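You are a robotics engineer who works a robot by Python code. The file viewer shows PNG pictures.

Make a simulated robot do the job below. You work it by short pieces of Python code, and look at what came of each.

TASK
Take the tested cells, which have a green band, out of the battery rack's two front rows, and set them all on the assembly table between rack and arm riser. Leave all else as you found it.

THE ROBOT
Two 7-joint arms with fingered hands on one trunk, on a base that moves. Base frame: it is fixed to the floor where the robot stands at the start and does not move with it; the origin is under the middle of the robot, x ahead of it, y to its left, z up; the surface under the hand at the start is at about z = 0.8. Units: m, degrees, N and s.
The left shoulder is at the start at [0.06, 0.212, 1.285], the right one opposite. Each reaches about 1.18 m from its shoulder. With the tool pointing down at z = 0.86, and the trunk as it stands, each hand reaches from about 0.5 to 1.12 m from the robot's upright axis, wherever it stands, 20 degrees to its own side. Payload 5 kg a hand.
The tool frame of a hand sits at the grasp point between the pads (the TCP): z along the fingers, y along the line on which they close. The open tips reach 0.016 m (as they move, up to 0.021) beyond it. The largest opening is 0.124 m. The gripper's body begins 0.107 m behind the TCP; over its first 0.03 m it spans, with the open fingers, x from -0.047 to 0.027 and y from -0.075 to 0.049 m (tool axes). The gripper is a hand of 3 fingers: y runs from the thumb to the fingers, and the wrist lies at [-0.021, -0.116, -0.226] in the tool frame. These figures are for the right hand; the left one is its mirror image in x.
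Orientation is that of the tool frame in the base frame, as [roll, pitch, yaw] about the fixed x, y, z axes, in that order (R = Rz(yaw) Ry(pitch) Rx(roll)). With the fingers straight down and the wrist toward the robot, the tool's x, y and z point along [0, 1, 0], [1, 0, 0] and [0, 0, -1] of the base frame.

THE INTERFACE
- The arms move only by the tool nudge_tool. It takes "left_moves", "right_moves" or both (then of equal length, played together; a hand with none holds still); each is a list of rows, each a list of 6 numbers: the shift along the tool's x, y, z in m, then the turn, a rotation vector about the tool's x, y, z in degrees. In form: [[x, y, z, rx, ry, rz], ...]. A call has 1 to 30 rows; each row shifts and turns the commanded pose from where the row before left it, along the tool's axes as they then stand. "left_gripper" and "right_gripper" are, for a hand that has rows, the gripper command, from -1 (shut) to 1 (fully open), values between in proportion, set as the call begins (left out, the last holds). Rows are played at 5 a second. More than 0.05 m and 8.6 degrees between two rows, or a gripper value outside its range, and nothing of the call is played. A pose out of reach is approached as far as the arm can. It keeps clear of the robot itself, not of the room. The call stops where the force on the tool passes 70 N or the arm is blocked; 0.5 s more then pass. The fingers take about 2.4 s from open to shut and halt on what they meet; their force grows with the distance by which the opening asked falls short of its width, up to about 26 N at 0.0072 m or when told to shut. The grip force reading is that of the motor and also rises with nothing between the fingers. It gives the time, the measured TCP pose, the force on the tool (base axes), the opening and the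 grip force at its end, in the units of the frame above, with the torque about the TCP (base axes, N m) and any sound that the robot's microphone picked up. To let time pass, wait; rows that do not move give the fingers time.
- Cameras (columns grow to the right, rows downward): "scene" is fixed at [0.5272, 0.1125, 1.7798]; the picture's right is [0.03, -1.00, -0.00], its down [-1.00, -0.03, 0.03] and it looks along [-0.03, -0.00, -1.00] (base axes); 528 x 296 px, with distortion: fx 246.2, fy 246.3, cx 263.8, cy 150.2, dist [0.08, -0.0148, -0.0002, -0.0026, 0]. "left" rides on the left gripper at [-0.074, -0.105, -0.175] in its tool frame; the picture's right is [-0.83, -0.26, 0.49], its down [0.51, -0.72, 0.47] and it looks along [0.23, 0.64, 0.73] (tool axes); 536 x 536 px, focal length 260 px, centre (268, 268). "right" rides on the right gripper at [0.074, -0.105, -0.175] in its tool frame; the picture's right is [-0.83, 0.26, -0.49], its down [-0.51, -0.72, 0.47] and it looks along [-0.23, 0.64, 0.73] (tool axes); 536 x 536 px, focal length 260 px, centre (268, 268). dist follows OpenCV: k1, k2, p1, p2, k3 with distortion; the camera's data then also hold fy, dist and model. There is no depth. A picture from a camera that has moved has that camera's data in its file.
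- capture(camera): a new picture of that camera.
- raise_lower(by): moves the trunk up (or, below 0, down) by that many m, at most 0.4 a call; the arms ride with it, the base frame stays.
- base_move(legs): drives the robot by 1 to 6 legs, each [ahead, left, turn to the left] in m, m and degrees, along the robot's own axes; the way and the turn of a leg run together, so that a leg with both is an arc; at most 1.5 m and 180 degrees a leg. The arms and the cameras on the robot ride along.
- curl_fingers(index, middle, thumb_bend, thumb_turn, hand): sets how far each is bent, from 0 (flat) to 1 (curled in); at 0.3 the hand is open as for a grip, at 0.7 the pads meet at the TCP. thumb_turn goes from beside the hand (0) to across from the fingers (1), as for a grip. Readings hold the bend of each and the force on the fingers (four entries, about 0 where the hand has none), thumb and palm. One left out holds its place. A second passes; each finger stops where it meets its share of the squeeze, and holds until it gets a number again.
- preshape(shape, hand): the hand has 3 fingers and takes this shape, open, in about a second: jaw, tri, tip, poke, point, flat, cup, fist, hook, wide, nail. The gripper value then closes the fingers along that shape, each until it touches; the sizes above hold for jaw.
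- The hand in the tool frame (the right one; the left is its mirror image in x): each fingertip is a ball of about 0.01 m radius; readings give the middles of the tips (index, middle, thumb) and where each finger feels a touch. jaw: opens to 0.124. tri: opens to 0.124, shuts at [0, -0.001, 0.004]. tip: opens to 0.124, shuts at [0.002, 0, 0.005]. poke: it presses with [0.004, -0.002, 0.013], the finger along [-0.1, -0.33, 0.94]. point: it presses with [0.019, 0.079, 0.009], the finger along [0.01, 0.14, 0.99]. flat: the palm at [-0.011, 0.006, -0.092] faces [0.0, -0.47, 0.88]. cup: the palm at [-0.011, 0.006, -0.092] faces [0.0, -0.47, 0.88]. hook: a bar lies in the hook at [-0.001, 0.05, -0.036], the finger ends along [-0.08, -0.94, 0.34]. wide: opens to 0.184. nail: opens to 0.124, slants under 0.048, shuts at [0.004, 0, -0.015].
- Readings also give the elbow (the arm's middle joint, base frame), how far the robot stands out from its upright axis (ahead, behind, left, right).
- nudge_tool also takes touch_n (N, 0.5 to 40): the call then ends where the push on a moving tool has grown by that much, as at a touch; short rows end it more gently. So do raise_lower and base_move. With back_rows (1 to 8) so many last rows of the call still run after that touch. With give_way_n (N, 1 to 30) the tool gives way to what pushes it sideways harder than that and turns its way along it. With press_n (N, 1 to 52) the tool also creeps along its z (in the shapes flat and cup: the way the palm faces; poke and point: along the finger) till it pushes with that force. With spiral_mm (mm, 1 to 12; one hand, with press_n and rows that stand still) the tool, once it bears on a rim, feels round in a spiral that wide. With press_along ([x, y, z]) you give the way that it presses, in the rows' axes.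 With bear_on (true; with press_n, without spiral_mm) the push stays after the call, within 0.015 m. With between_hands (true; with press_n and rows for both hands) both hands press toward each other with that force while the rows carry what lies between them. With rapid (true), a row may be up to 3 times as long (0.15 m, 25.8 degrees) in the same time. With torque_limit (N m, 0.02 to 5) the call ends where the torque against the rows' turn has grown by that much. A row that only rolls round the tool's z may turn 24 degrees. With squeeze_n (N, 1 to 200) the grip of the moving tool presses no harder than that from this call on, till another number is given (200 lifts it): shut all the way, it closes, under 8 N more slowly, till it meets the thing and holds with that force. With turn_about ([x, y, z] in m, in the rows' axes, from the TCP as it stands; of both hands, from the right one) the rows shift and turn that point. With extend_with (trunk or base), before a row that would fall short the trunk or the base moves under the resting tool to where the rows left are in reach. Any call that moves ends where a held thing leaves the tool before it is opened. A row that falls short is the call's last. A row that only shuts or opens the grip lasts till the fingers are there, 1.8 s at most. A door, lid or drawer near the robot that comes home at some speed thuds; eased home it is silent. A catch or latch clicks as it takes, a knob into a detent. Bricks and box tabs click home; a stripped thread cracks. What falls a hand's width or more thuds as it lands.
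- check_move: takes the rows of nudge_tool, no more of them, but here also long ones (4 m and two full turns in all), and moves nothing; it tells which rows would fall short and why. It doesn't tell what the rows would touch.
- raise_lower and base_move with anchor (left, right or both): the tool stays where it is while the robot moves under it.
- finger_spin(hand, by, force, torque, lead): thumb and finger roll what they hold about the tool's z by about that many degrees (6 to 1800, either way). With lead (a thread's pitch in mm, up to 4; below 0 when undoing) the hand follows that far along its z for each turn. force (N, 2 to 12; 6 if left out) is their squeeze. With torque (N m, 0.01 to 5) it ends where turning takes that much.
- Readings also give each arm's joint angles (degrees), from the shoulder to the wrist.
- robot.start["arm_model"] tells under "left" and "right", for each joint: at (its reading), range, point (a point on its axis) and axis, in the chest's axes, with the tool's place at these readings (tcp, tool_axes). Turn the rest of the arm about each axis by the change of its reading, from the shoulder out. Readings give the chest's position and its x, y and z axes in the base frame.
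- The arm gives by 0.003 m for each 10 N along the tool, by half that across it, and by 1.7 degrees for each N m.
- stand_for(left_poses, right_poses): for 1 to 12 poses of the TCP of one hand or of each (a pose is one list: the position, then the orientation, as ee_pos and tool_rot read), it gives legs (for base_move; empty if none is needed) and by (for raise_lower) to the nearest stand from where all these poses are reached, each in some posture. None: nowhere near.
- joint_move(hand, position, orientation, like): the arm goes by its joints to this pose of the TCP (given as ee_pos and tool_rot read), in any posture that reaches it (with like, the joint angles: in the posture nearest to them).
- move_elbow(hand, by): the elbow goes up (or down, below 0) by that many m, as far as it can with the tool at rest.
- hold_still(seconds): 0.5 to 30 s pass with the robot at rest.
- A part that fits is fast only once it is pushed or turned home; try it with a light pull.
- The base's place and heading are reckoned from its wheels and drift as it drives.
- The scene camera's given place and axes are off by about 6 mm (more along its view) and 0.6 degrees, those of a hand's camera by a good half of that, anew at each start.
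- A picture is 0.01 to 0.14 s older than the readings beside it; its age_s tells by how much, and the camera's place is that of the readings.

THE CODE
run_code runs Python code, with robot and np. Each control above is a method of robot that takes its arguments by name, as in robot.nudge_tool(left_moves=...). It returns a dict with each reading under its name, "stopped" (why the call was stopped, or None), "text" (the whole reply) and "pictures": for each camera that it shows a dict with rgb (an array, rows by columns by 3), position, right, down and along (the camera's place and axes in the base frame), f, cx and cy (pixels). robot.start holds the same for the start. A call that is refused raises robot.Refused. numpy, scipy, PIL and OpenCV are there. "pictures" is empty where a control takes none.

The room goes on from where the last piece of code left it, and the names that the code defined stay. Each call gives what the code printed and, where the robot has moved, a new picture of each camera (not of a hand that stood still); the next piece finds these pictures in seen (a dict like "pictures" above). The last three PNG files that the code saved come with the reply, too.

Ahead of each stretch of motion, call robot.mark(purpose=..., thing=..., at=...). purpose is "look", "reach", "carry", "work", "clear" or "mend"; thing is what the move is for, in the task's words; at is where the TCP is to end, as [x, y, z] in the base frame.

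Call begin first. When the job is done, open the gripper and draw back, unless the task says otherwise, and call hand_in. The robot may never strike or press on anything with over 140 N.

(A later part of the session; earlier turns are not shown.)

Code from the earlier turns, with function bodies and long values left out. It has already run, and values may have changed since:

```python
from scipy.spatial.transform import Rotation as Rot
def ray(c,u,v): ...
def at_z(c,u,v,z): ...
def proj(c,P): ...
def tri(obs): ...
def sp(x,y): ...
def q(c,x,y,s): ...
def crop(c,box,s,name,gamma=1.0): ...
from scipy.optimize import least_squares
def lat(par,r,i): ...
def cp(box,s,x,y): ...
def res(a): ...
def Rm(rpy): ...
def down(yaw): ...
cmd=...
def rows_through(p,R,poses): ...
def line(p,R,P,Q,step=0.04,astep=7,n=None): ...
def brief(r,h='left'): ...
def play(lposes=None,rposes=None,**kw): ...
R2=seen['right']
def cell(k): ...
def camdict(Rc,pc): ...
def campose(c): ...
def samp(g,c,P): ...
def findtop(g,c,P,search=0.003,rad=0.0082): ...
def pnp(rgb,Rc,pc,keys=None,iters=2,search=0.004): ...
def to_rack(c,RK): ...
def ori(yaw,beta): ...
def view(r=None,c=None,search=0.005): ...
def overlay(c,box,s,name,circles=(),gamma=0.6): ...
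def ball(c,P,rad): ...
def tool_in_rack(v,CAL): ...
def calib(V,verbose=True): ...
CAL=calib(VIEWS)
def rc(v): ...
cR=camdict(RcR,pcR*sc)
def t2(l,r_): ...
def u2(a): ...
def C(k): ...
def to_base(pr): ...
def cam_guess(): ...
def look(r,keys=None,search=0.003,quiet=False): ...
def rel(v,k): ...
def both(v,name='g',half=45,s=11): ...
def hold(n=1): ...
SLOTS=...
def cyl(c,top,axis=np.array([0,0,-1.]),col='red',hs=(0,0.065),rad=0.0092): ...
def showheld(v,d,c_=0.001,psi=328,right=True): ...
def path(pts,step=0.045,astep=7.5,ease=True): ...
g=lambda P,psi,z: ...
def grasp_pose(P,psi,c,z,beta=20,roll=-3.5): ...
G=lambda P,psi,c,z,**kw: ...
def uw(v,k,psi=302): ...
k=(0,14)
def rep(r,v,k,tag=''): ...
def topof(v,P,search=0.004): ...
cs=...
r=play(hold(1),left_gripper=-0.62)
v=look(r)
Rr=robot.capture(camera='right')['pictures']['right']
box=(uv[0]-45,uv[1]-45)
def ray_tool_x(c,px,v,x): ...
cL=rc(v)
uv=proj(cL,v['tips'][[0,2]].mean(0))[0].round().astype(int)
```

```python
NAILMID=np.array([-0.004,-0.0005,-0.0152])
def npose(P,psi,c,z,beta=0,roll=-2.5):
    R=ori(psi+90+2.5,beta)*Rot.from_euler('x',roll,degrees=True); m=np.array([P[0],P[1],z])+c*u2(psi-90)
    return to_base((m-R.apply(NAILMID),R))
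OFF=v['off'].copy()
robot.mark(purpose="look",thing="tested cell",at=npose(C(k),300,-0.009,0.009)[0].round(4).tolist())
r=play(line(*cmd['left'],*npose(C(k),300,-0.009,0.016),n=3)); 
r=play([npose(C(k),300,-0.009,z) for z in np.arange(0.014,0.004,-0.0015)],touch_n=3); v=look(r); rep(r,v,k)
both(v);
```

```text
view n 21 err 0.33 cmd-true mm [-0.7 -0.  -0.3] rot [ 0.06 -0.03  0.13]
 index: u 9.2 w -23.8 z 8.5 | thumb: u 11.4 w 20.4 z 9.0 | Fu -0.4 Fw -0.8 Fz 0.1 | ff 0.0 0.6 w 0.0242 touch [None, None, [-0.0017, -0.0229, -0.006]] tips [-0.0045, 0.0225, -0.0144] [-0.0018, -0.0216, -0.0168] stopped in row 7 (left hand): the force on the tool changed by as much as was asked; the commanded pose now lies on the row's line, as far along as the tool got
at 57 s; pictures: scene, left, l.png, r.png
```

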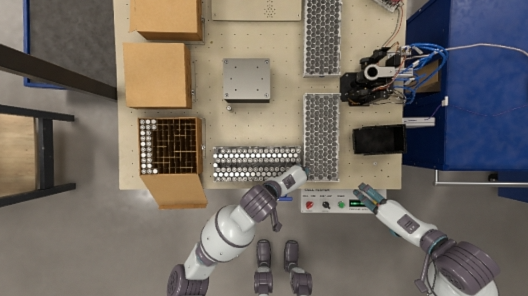

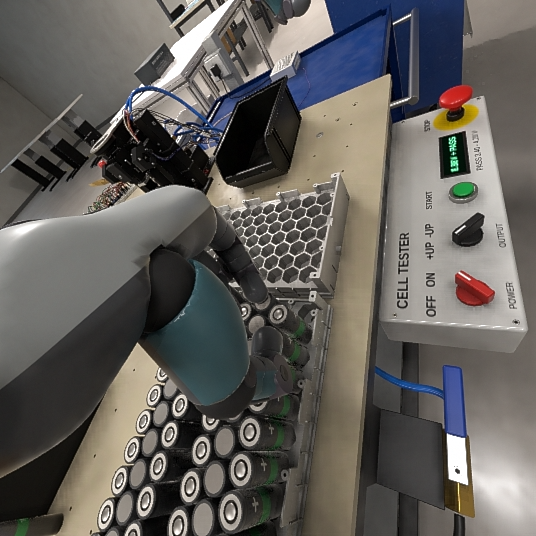

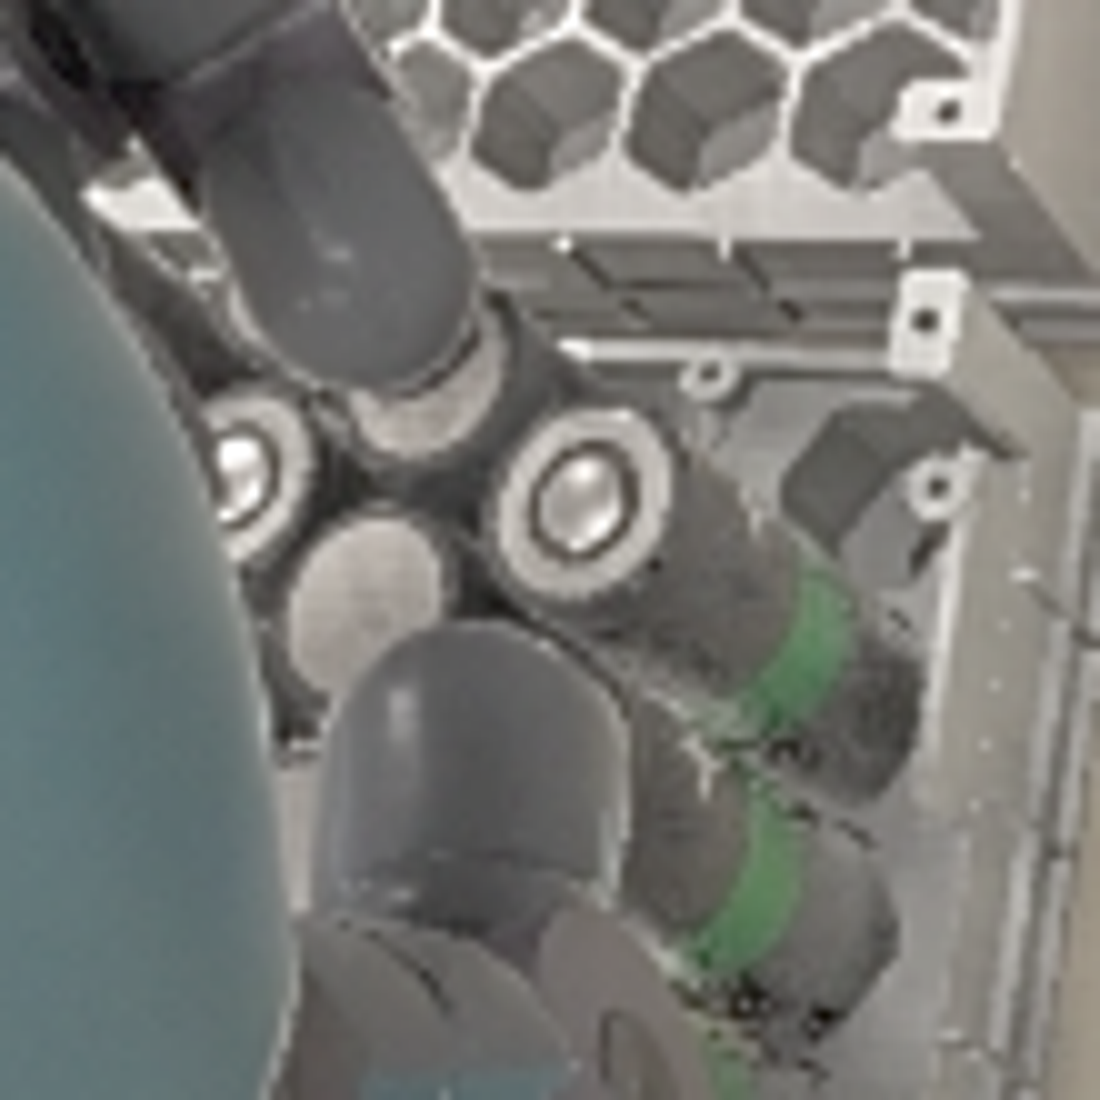

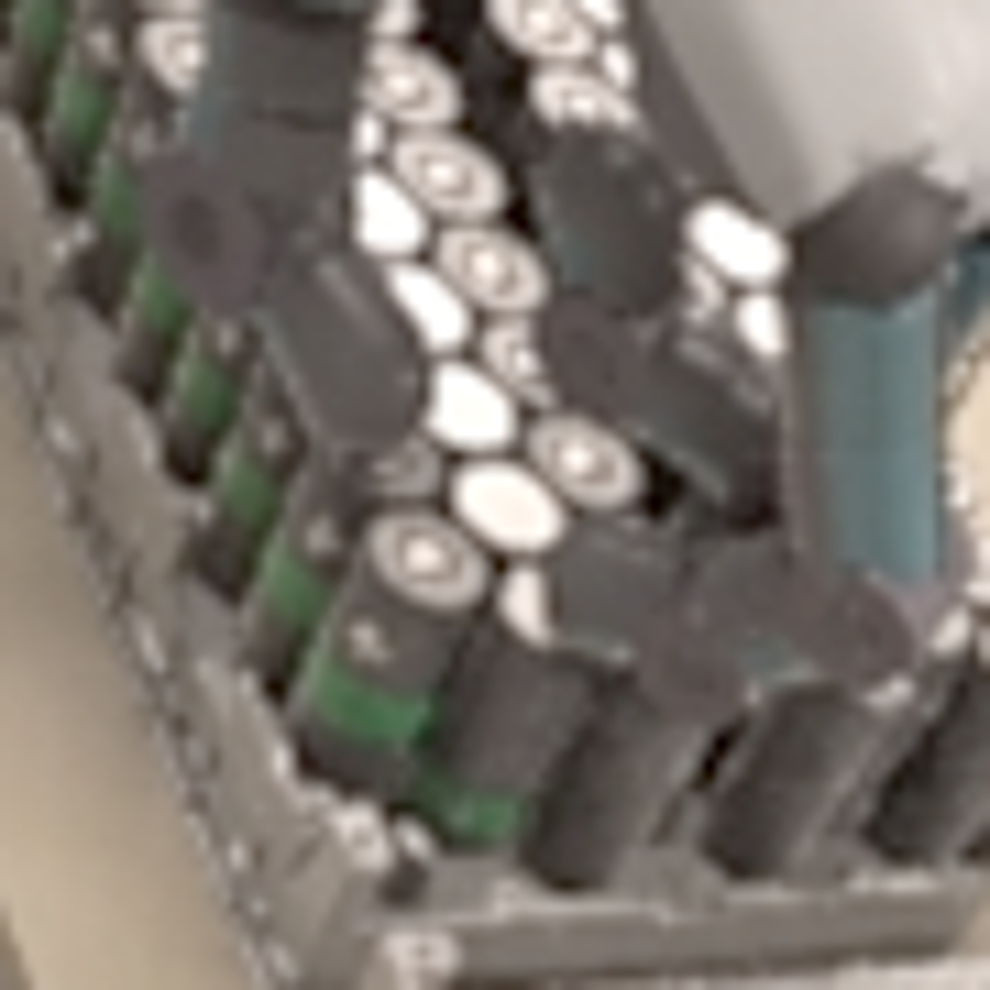

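```python
for dz in (0.0015,0.0015):
    p0,R0_=cmd['left']
    r=play([(p0-[0,0,dz],R0_)]*3); v=look(r,quiet=True); rep(r,v,k)
    for _ in range(3):
        print('   ',robot.capture(camera='left').get('left_touch'))
    if r['left_finger forces'][0]>1: break
```

```text
index: u 9.2 w -23.7 z 8.0 | thumb: u 10.6 w 20.4 z 8.4 | Fu 0.5 Fw -0.4 Fz 3.4 | ff 0.2 3.7 w 0.0244 touch [None, None, [-0.0035, -0.0228, -0.0057]] tips [-0.0045, 0.0225, -0.0144] [-0.0026, -0.0215, -0.0166] 
    None
    None
    None
 index: u 9.1 w -23.5 z 8.1 | thumb: u 10.5 w 20.6 z 8.6 | Fu 0.4 Fw 0.2 Fz 6.5 | ff 1.0 5.5 w 0.0244 touch [[-0.0097, 0.0159, -0.0048], None, [-0.0027, -0.0229, -0.0056]] tips [-0.0045, 0.0225, -0.0144] [-0.0026, -0.0215, -0.0166] 
    None
    None
    None
at 59 s; pictures: scene
```

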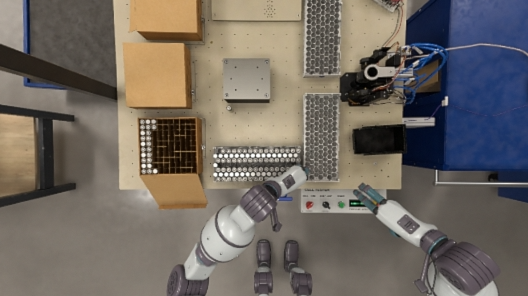

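```python
robot.mark(purpose="reach",thing="tested cell",at=npose(C(k),300,0.006,0.005)[0].round(4).tolist())
r=play([npose(C(k),300,-0.008,0.012),npose(C(k),300,0.0,0.0135),npose(C(k),300,0.0065,0.012)],left_gripper=-0.71); v=look(r); rep(r,v,k)
OFF=v['off'].copy()
r=play([npose(C(k),300,0.0065,z) for z in (0.009,0.007,0.0052,0.0052,0.0052)],touch_n=3); v=look(r); rep(r,v,k)
both(v);
```

```text
view n 23 err 0.28 cmd-true mm [-0.4  0.4  0.4] rot [ 0.13 -0.    0.1 ]
 index: u -6.7 w -20.7 z 13.2 | thumb: u -4.2 w 19.0 z 11.7 | Fu 0.1 Fw 0.1 Fz 0.2 | ff 0.1 0.0 w 0.018 touch None tips [-0.0052, 0.0191, -0.0155] [-0.0023, -0.0206, -0.0156] 
 view n 23 err 0.3 cmd-true mm [-0.6 -0.4  0.1] rot [0.11 0.11 0.15]
 index: u -6.9 w -18.9 z 6.7 | thumb: u -4.4 w 20.8 z 5.2 | Fu 0.0 Fw 0.2 Fz -0.0 | ff 0.1 0.0 w 0.0181 touch None tips [-0.0052, 0.0191, -0.0155] [-0.0023, -0.0206, -0.0156]
at 61 s; pictures: scene, left, l.png, r.png
```

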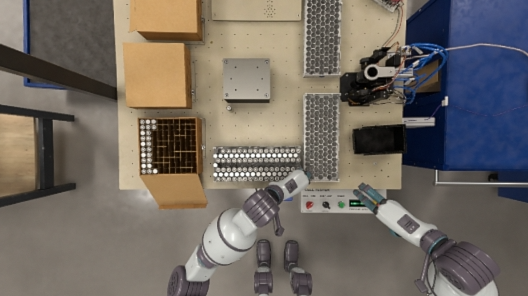

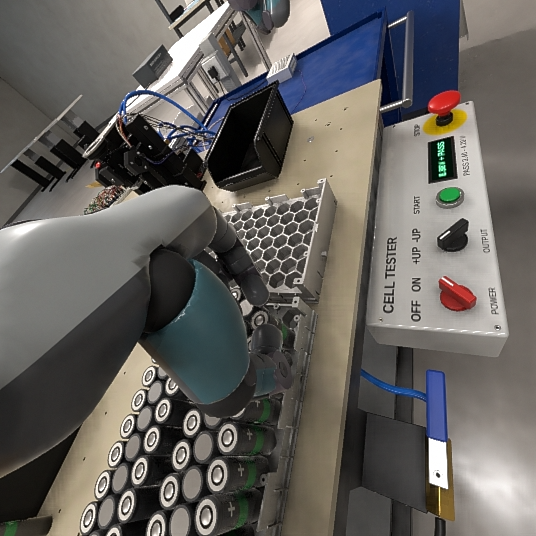

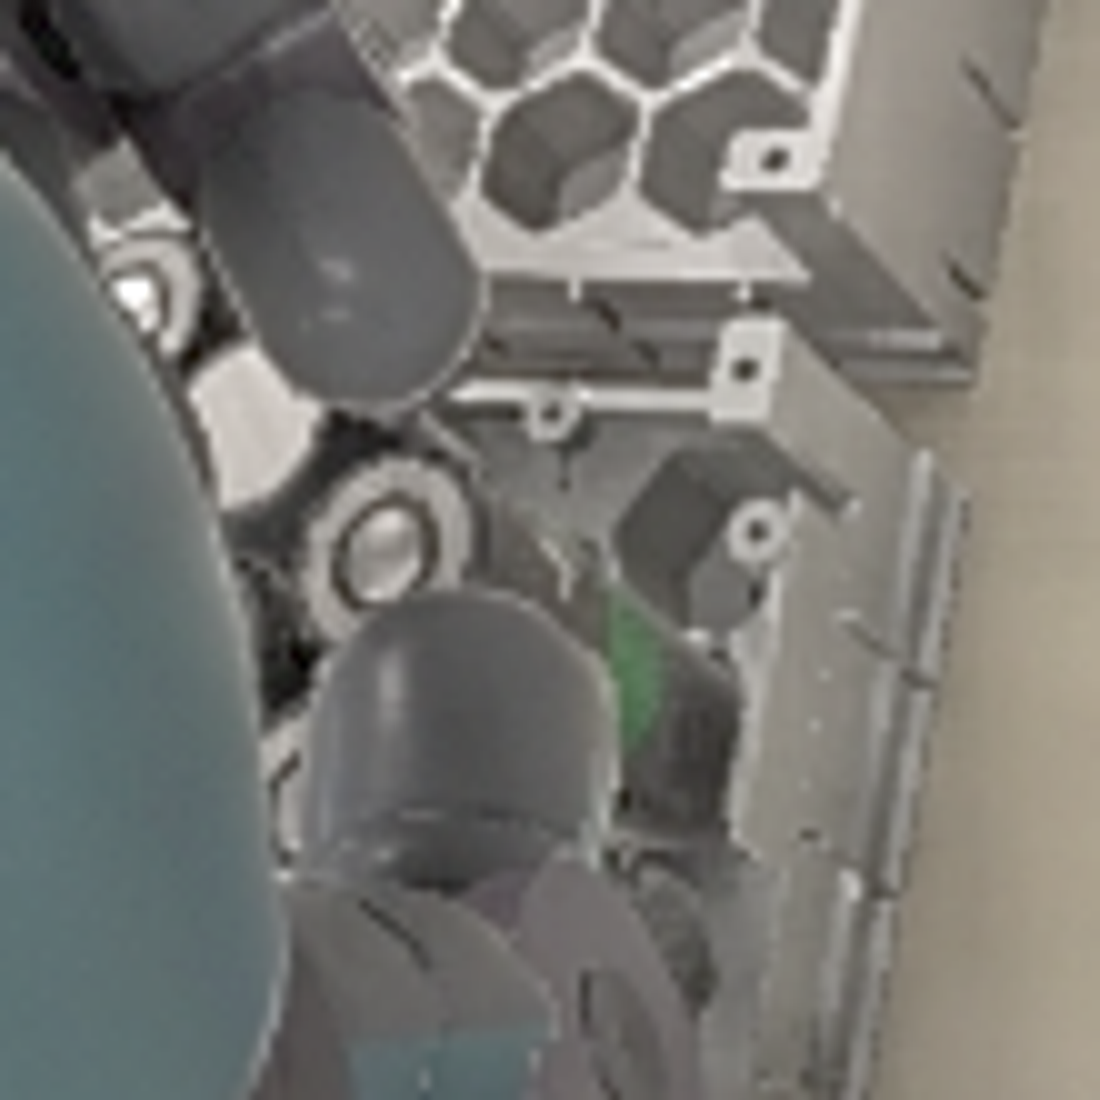

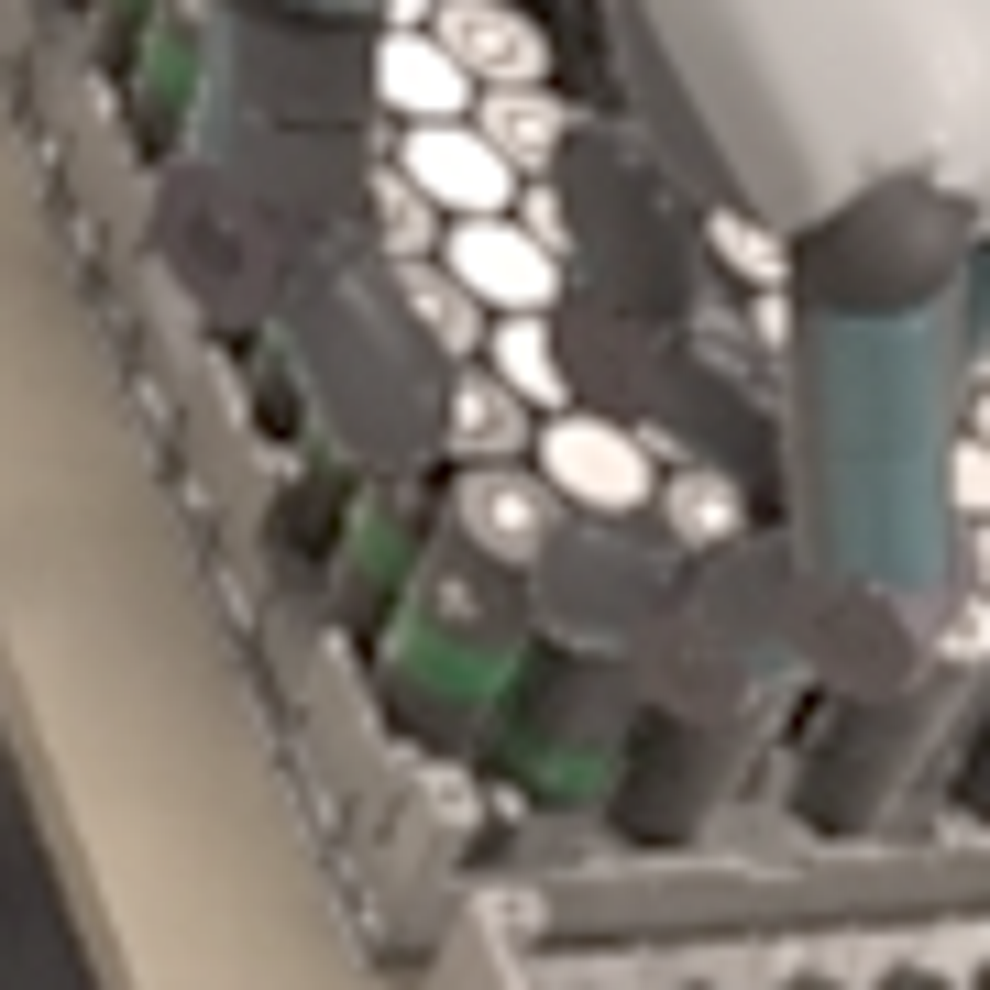

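```python
P1=npose(C(k),301,0.005,0.0043,roll=-1.5)
r=play([P1]*3); v=look(r); rep(r,v,k)
r=play([P1],left_gripper=-1,squeeze_n=4); v=look(r); rep(r,v,k,'shut'); print(r['left_ft_force'],r['left_grasp_force'])
both(v);
```

```text
view n 24 err 0.36 cmd-true mm [-1.  -0.5  0.2] rot [-0.05 -0.06 -0.09]
 index: u -4.7 w -19.1 z 5.3 | thumb: u -2.8 w 20.6 z 4.4 | Fu -0.3 Fw 0.3 Fz 0.0 | ff 0.1 0.0 w 0.0181 touch None tips [-0.0052, 0.0191, -0.0155] [-0.0023, -0.0206, -0.0156] 
 view n 22 err 0.33 cmd-true mm [-0.7  0.1  0.4] rot [ 0.04  0.04 -0.08]
shut index: u -5.4 w -14.8 z 3.6 | thumb: u -4.3 w 16.0 z 4.8 | Fu -0.4 Fw -0.9 Fz 0.4 | ff 4.9 3.1 w 0.0105 touch [[0.0015, 0.0098, -0.0053], None, [0.002, -0.0099, -0.0056]] tips [-0.0052, 0.0144, -0.0141] [-0.0033, -0.0164, -0.016] 
[0.7, -1.5, -0.1] 4.0
at 63 s; pictures: scene, left, l.png, r.png
```

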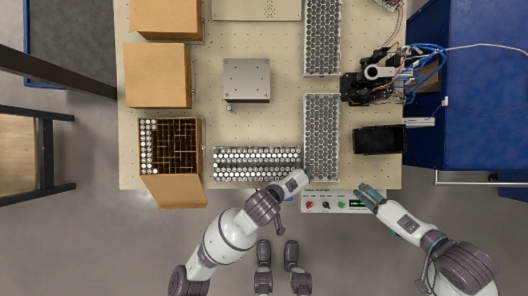

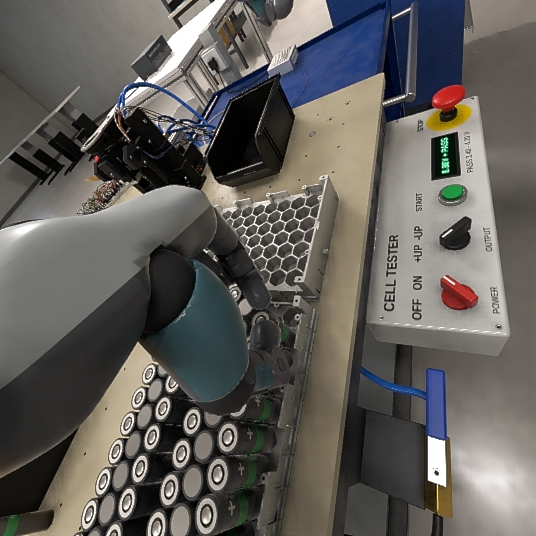

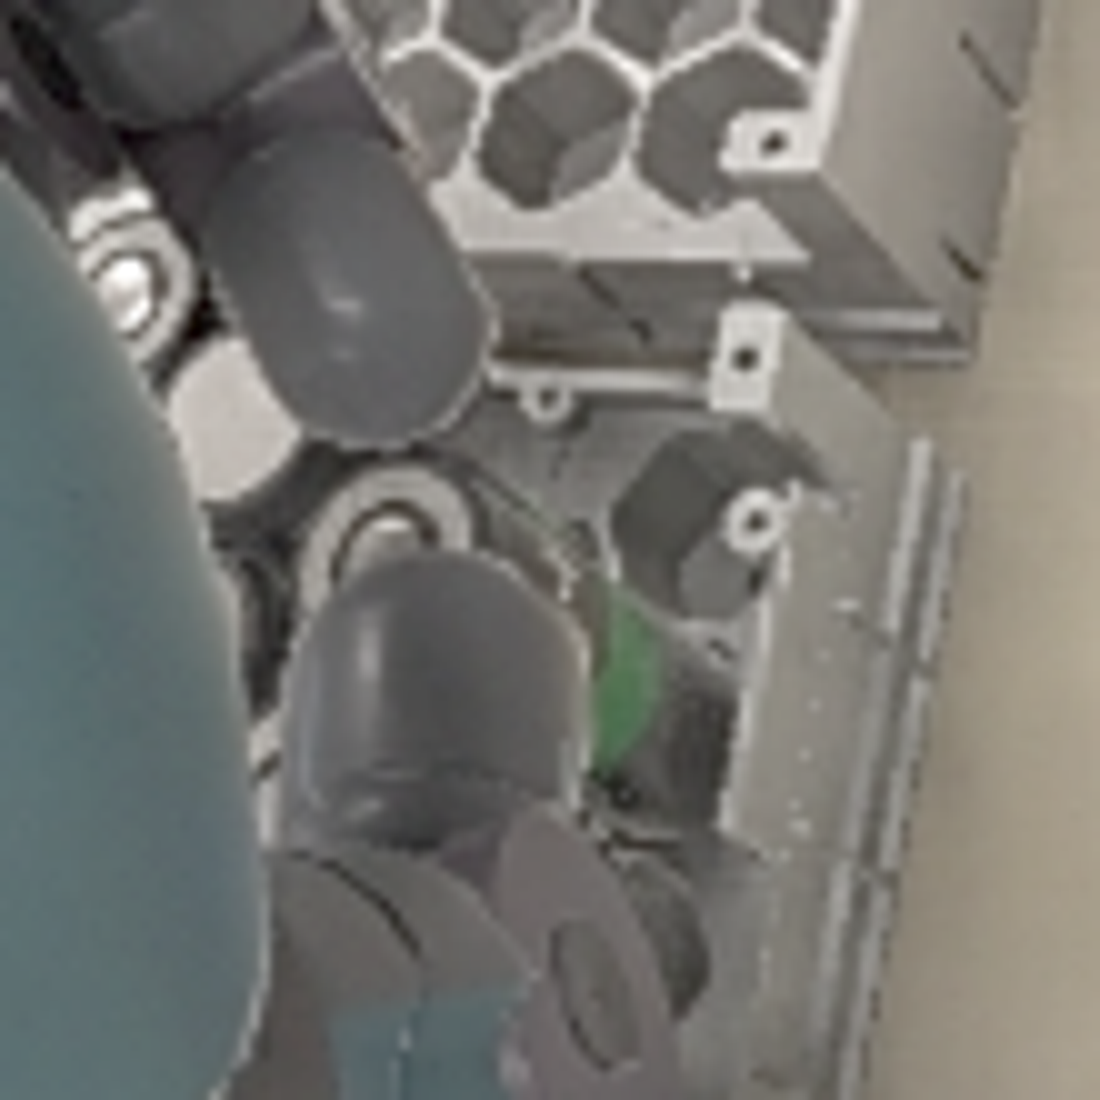

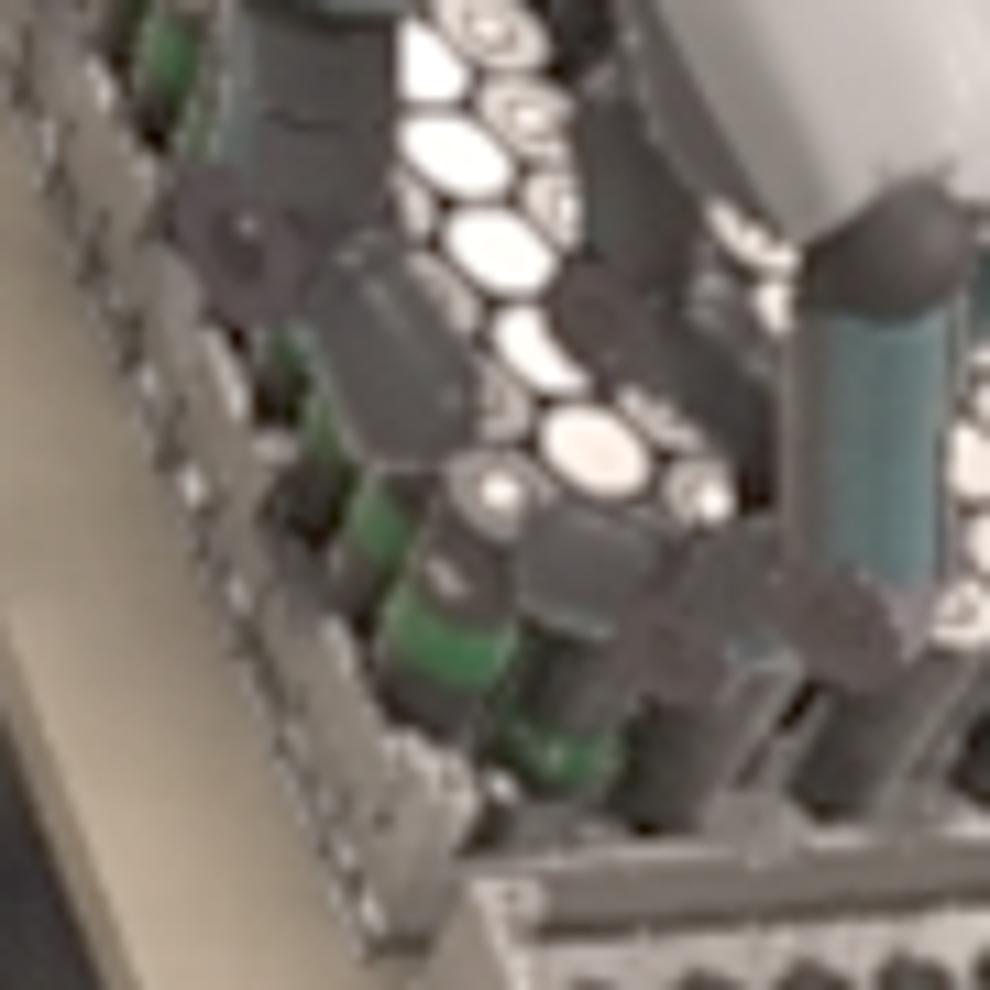

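```python
robot.mark(purpose="carry",thing="tested cell",at=npose(SLOTS[1],300,0.005,0.0013)[0].round(4).tolist())
p0,R0_=cmd['left']
r=play([(p0+[0,0,z],R0_) for z in (0.002,0.005,0.008,0.010,0.010,0.010)],squeeze_n=6); v=look(r); rep(r,v,k,'up'); print(r['left_grasp_force'])
both(v);
```

```text
view n 24 err 0.35 cmd-true mm [ 0.1  0.6 -0.4] rot [0.03 0.09 0.12]
up index: u -5.9 w -8.6 z 10.4 | thumb: u -2.1 w 11.9 z 11.6 | Fu -0.0 Fw 0.1 Fz -0.2 | ff 0.0 0.0 w 0.0002 touch None tips [-0.0061, 0.008, -0.0136] [-0.0017, -0.0124, -0.0153] stopped in row 5 (left hand): the held thing left the tool; the commanded pose is now the measured one
0.1
at 64 s; pictures: scene, left, l.png, r.png
```

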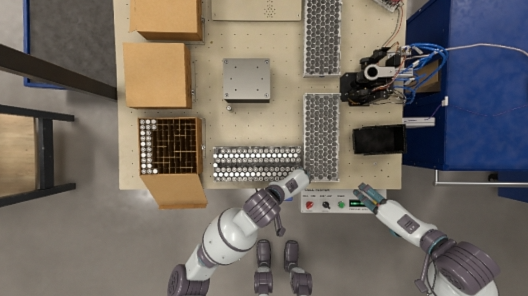

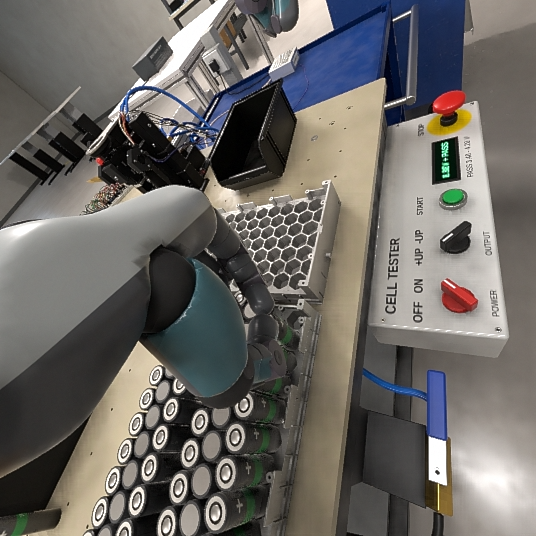

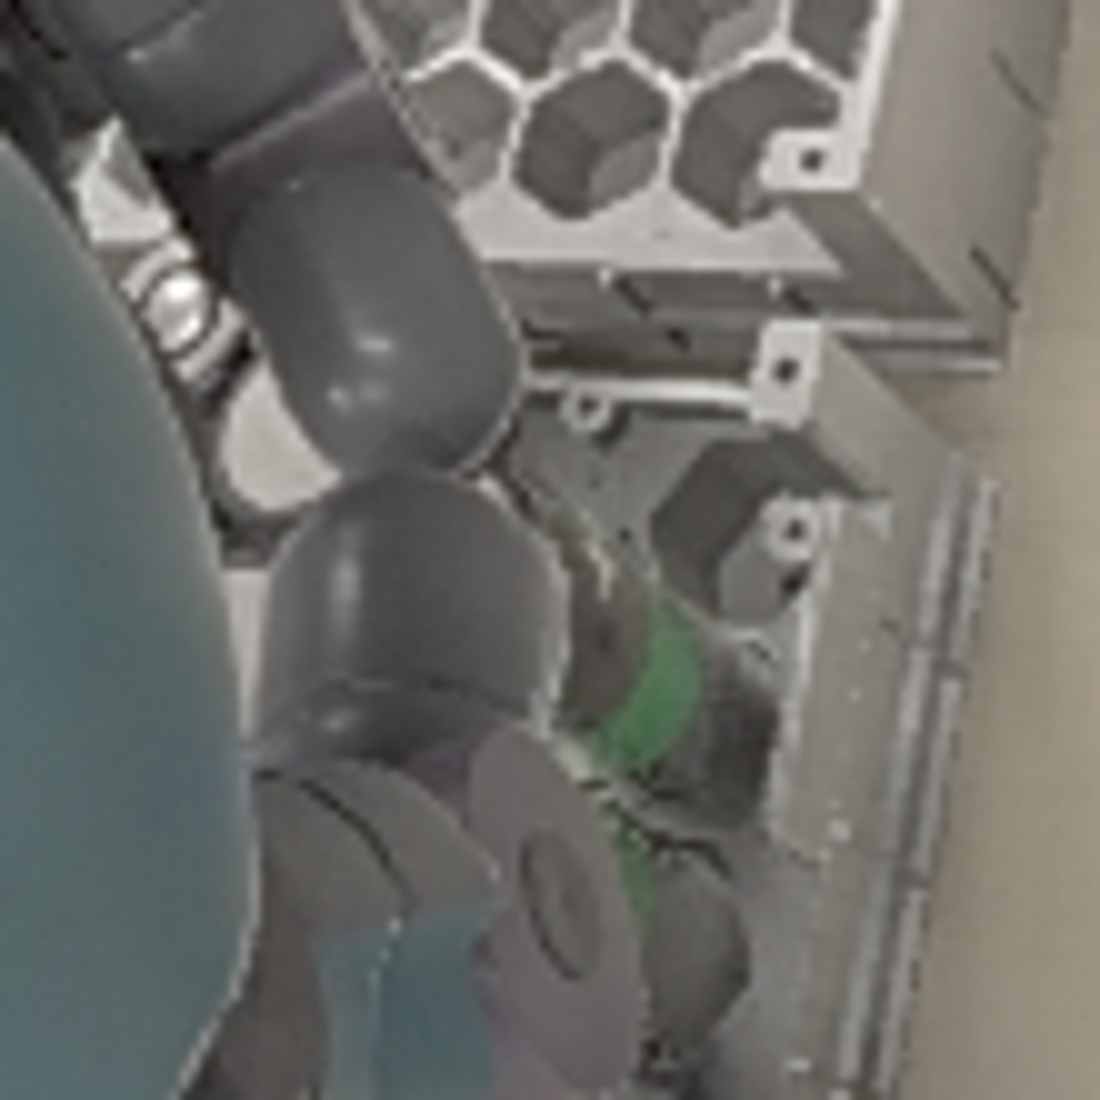

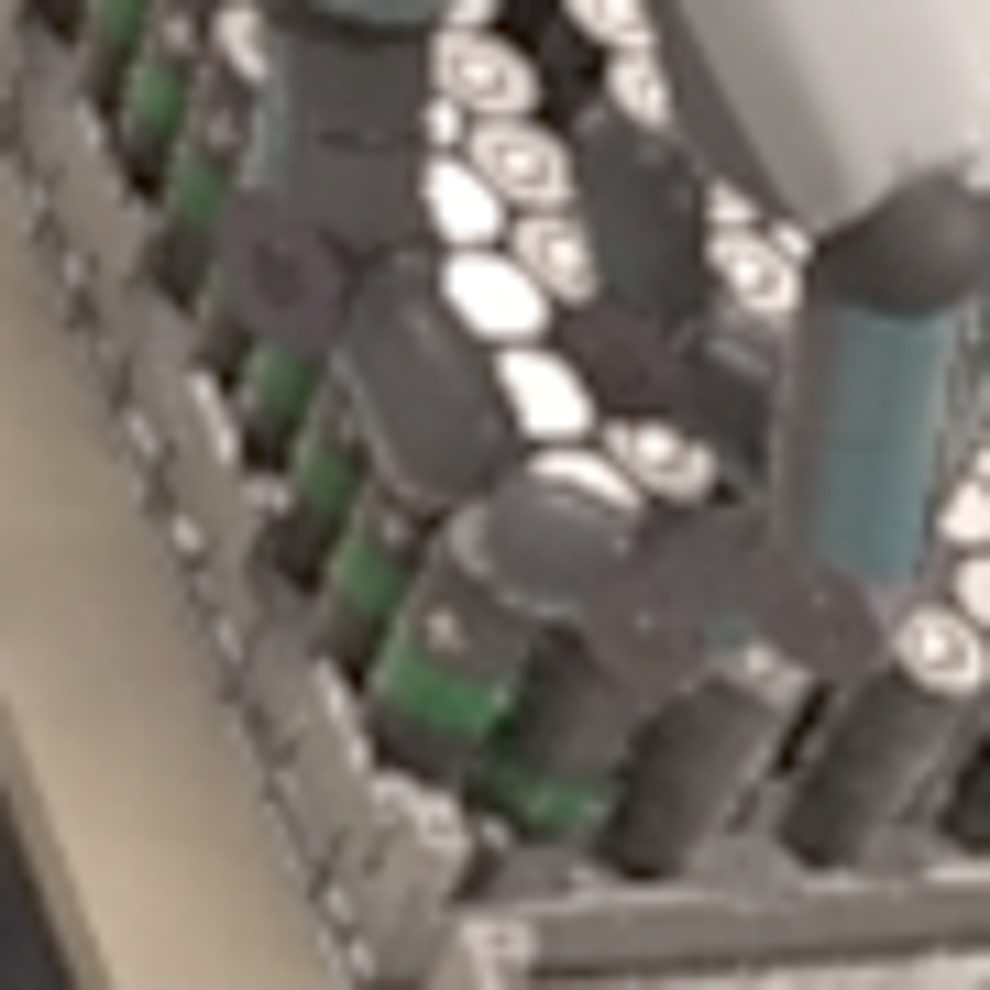

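```python
def look(r,keys=None,search=0.003,quiet=False,sig=0.12):
    c=robot.capture(camera='left')['pictures']['left']
    Rc0,pc0=cam_guess()
    Rc,pc,ob,e=pnp(c['rgb'],Rc0,pc0,keys=keys,iters=2,search=search)
    ks=list(ob); P=np.array([cell(k_) for k_ in ks]); U=np.array([ob[k_] for k_ in ks])
    f=lambda a:np.r_[(proj(camdict(Rot.from_rotvec(a[:3])*Rc0,pc+a[3:]),P)-U).ravel()/0.5,a[:3]/np.radians(sig)]
    s=least_squares(f,np.zeros(6),x_scale=[1,1,1,.2,.2,.2]); Rc,pc=Rot.from_rotvec(s.x[:3])*Rc0,pc+s.x[3:]
    v=dict(ob=ob,tp=[cmd['left'][0].copy(),cmd['left'][1]],Rc=Rc,pc=pc,c=c,r=r)
    pt,Rt=tool_in_rack(v,CAL); v['pt'],v['Rt']=pt,Rt
    v['tips']=pt+Rt.apply(np.array(r['left_fingertips']))
    v['off']=cmd['left'][0]-(CAL[3]+CAL[2].apply(pt))
    if not quiet: print(' view n',len(ob),'err',round(e,2),'cmd-true mm',(v['off']*1e3).round(1),'rot',((CAL[2]*Rt)*cmd['left'][1].inv()).as_rotvec(degrees=True).round(2))
    ALLV.append(v)
    return v
ALLV=[]
robot.mark(purpose="mend",thing="tested cell",at=npose(C(k),301,0.005,0.0033)[0].round(4).tolist())
r=play([npose(C(k),301,0.005,0.012,roll=-1.5)],left_gripper=-0.71); v=look(r); rep(r,v,k); OFF=v['off'].copy()
P1=npose(C(k),301,0.005,0.0033,roll=-1.5)
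r=play([npose(C(k),301,0.0055,0.007,roll=-1.5),P1,P1,P1]); v=look(r); rep(r,v,k)
r=play([P1],left_gripper=-1,squeeze_n=7); 
r=play([P1]*3); v=look(r); rep(r,v,k,'shut'); print(r['left_grasp_force'])
both(v);
```

```text
view n 24 err 0.37 cmd-true mm [-0.1  1.  -0.7] rot [ 0.01  0.   -0.01]
 index: u -6.4 w -20.2 z 12.3 | thumb: u -5.2 w 18.5 z 13.1 | Fu 0.4 Fw 0.2 Fz -0.4 | ff 0.0 0.0 w 0.0144 touch None tips [-0.0053, 0.0194, -0.0139] [-0.0031, -0.0192, -0.0157] 
 view n 23 err 0.31 cmd-true mm [ 0.1  0.7 -1. ] rot [ 0.    0.02 -0.04]
 index: u -5.7 w -19.5 z 2.8 | thumb: u -4.4 w 19.7 z 3.1 | Fu -0.1 Fw -0.2 Fz 0.2 | ff 0.2 0.2 w 0.0171 touch None tips [-0.0053, 0.0194, -0.0139] [-0.003, -0.0198, -0.0152] 
 view n 23 err 0.3 cmd-true mm [-0.1  1.  -0.9] rot [ 0.01  0.01 -0.01]
shut index: u -5.4 w -15.4 z 2.9 | thumb: u -4.8 w 16.5 z 3.9 | Fu -0.5 Fw -1.0 Fz 0.3 | ff 4.3 3.3 w 0.0093 touch [[0.0007, 0.009, -0.0057], None, [0.0029, -0.0095, -0.0055]] tips [-0.0048, 0.0149, -0.0142] [-0.0034, -0.0169, -0.016] 
3.2
at 68 s; pictures: scene, left, l.png, r.png
```

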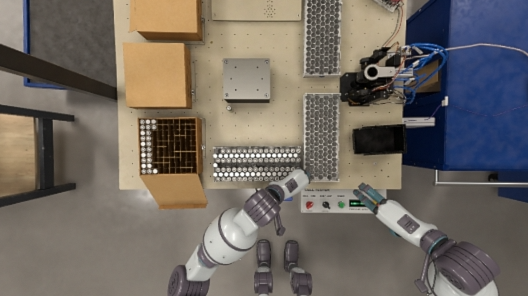

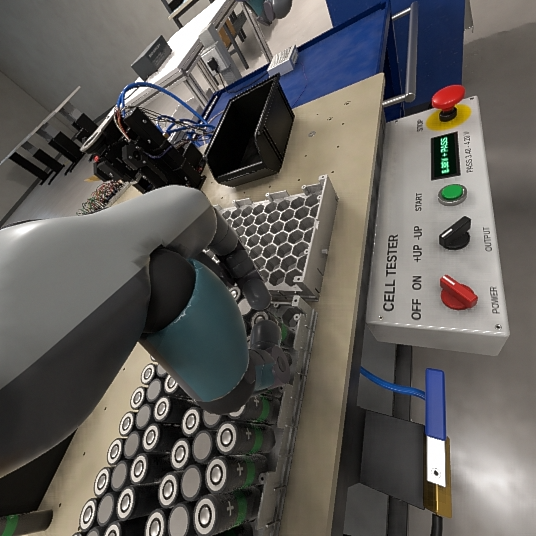

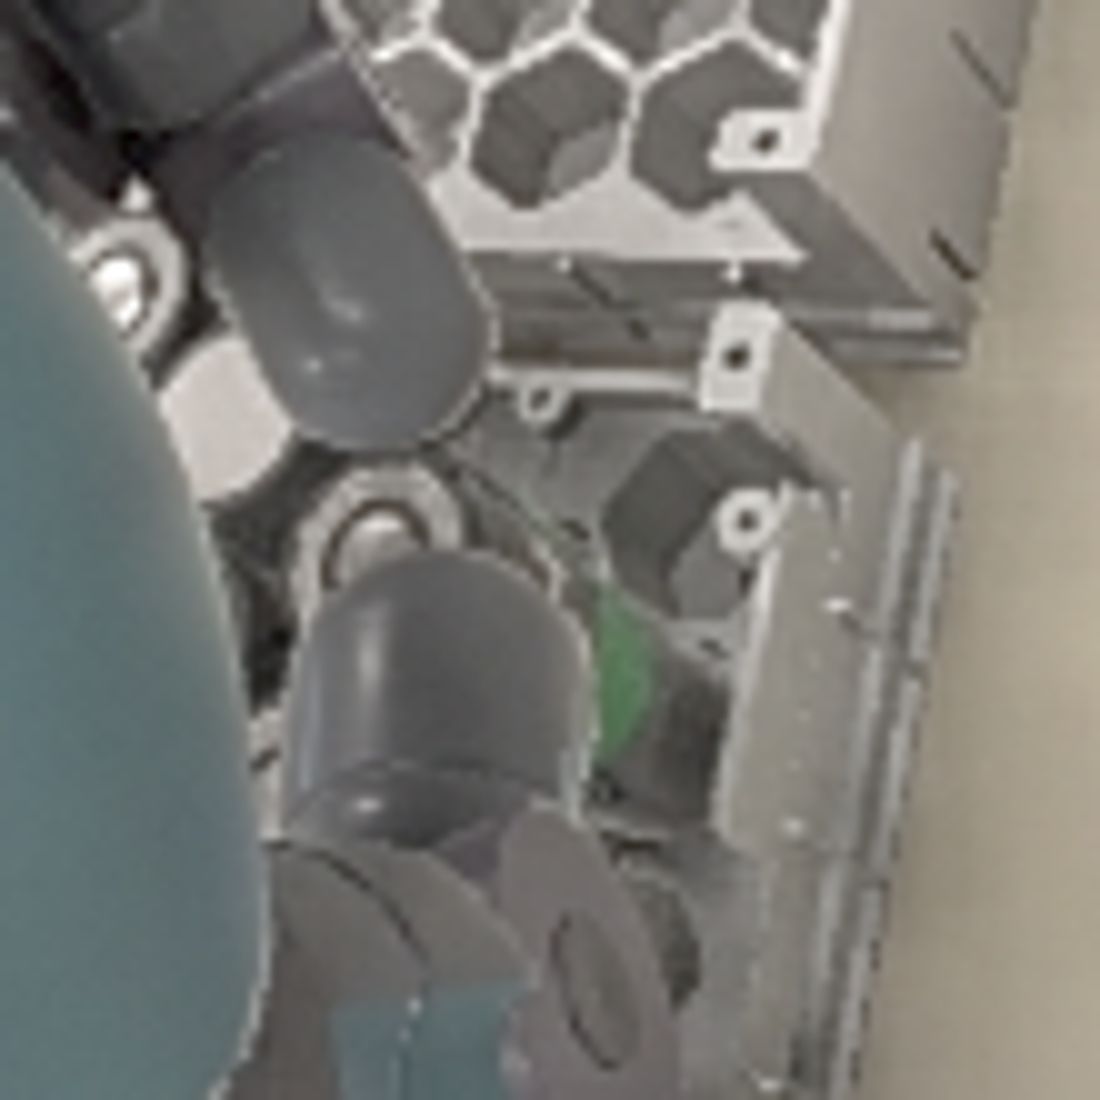

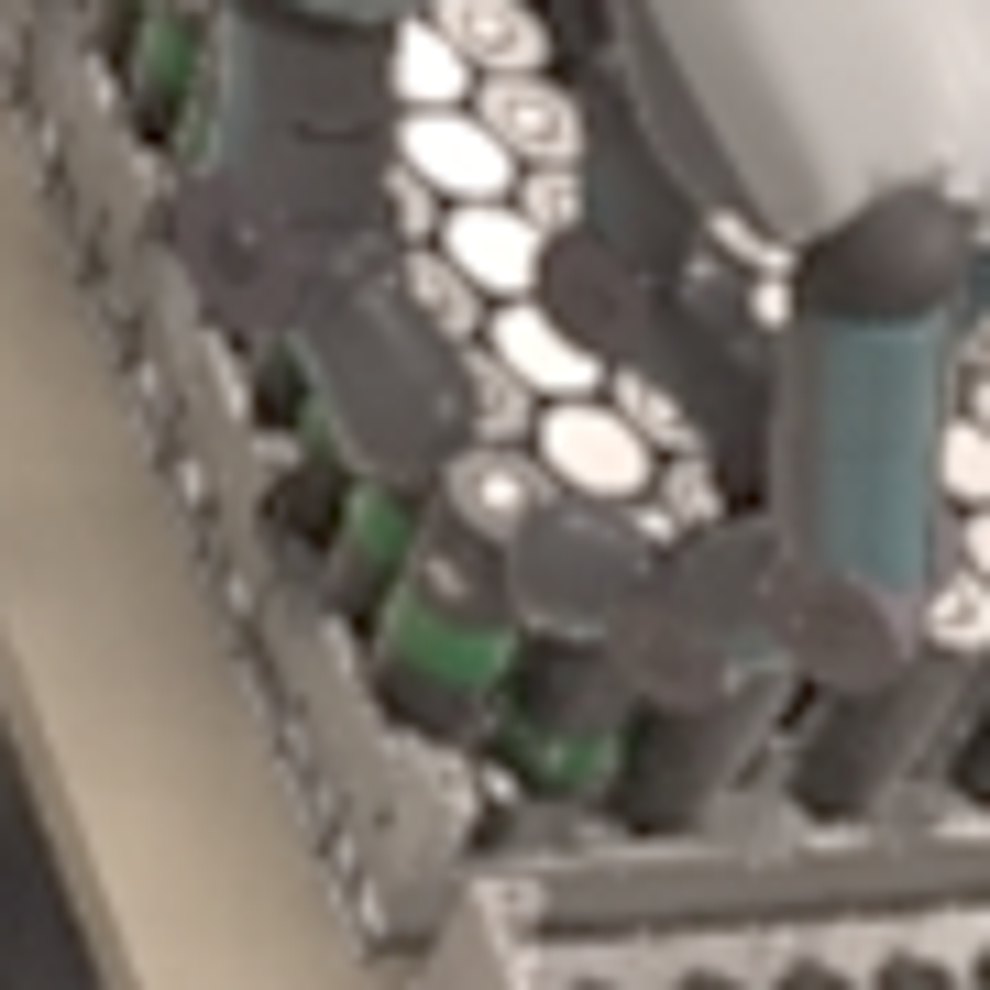

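```python
dsh=CAL[2].apply(-0.0015*u2(122)-0.0004*u2(32))
P2=(P1[0]+dsh,P1[1])
r=play([P2]*4); v=look(r,quiet=True); rep(r,v,k,'null'); print(r['left_grasp_force'])
both(v);
```

```text
null index: u -6.5 w -15.8 z 1.4 | thumb: u -5.4 w 15.8 z 4.0 | Fu 0.1 Fw -0.3 Fz -0.2 | ff 3.2 3.3 w 0.0092 touch [[0.0007, 0.0084, -0.0067], None, [0.0023, -0.0089, -0.006]] tips [-0.0053, 0.0146, -0.0125] [-0.0034, -0.0169, -0.016] 
3.0
at 69 s; pictures: scene, l.png, r.png
```

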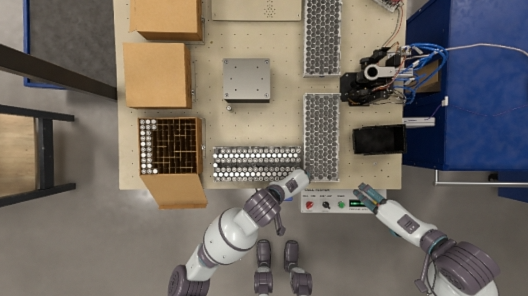

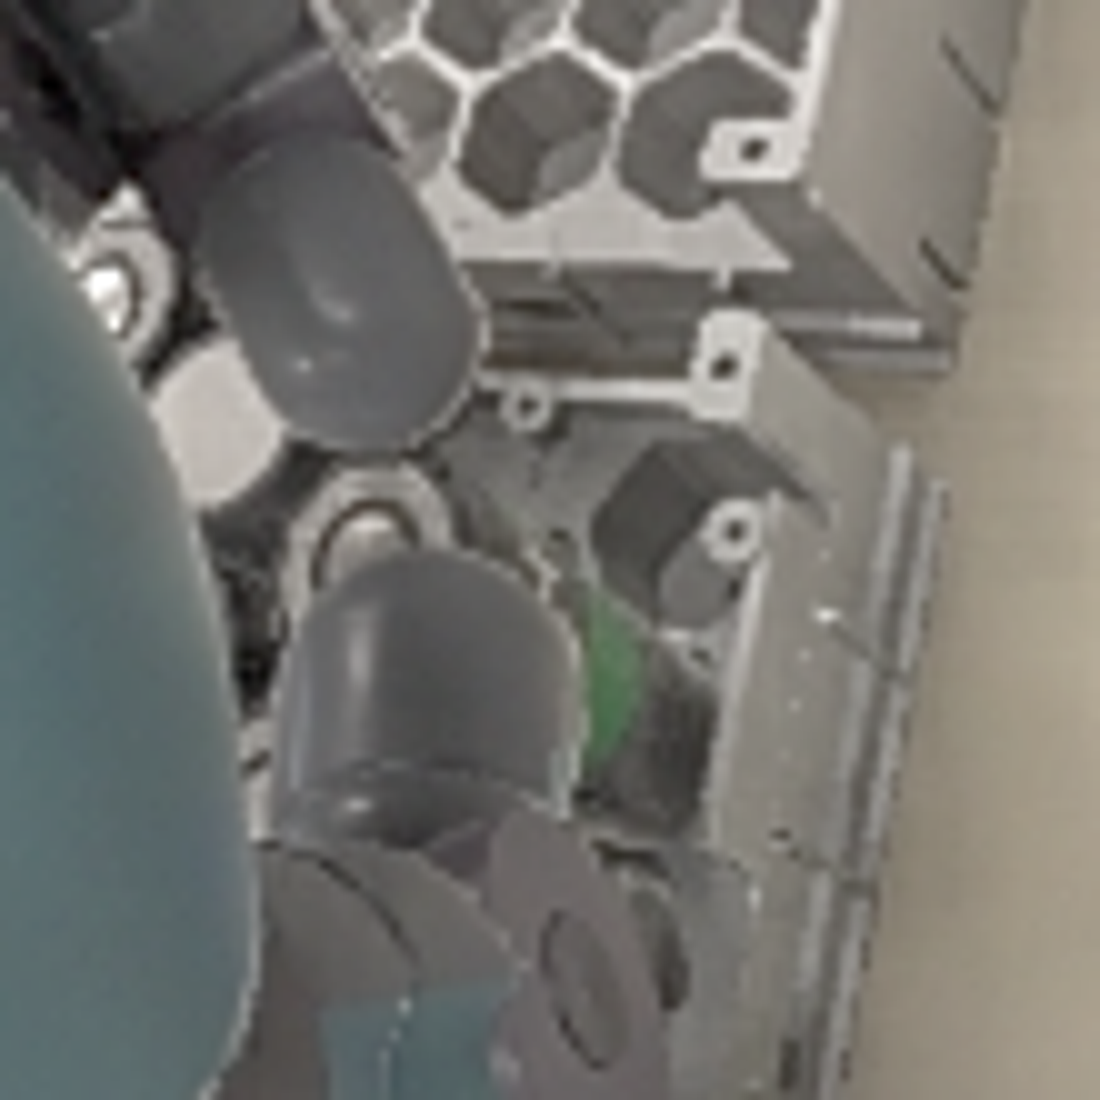

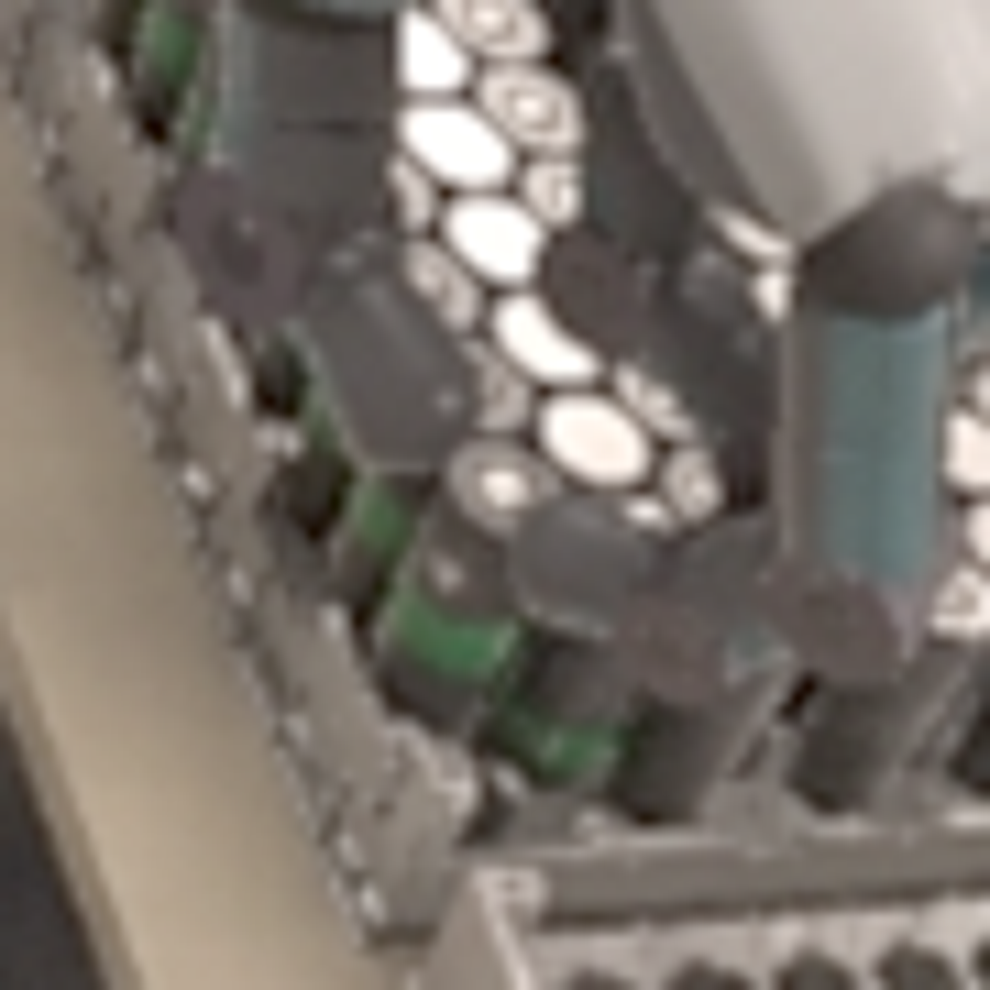

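```python
P3=(P2[0]+CAL[2].apply(-0.0005*u2(122)),P2[1])
r=play([(P3[0]+[0,0,z],P3[1]) for z in (0.001,0.003,0.003,0.003,0.003)]); v=look(r,quiet=True); rep(r,v,k,'up3'); print(r['left_grasp_force'])
both(v);
```

```text
up3 index: u -6.0 w -17.3 z 3.6 | thumb: u -4.9 w 14.4 z 6.3 | Fu 0.2 Fw -0.0 Fz -0.8 | ff 3.0 3.1 w 0.0092 touch [[0.001, 0.0089, -0.0058], None, [0.0022, -0.0092, -0.0062]] tips [-0.0053, 0.0146, -0.0125] [-0.0034, -0.0169, -0.016] 
3.2
at 70 s; pictures: scene, l.png, r.png
```

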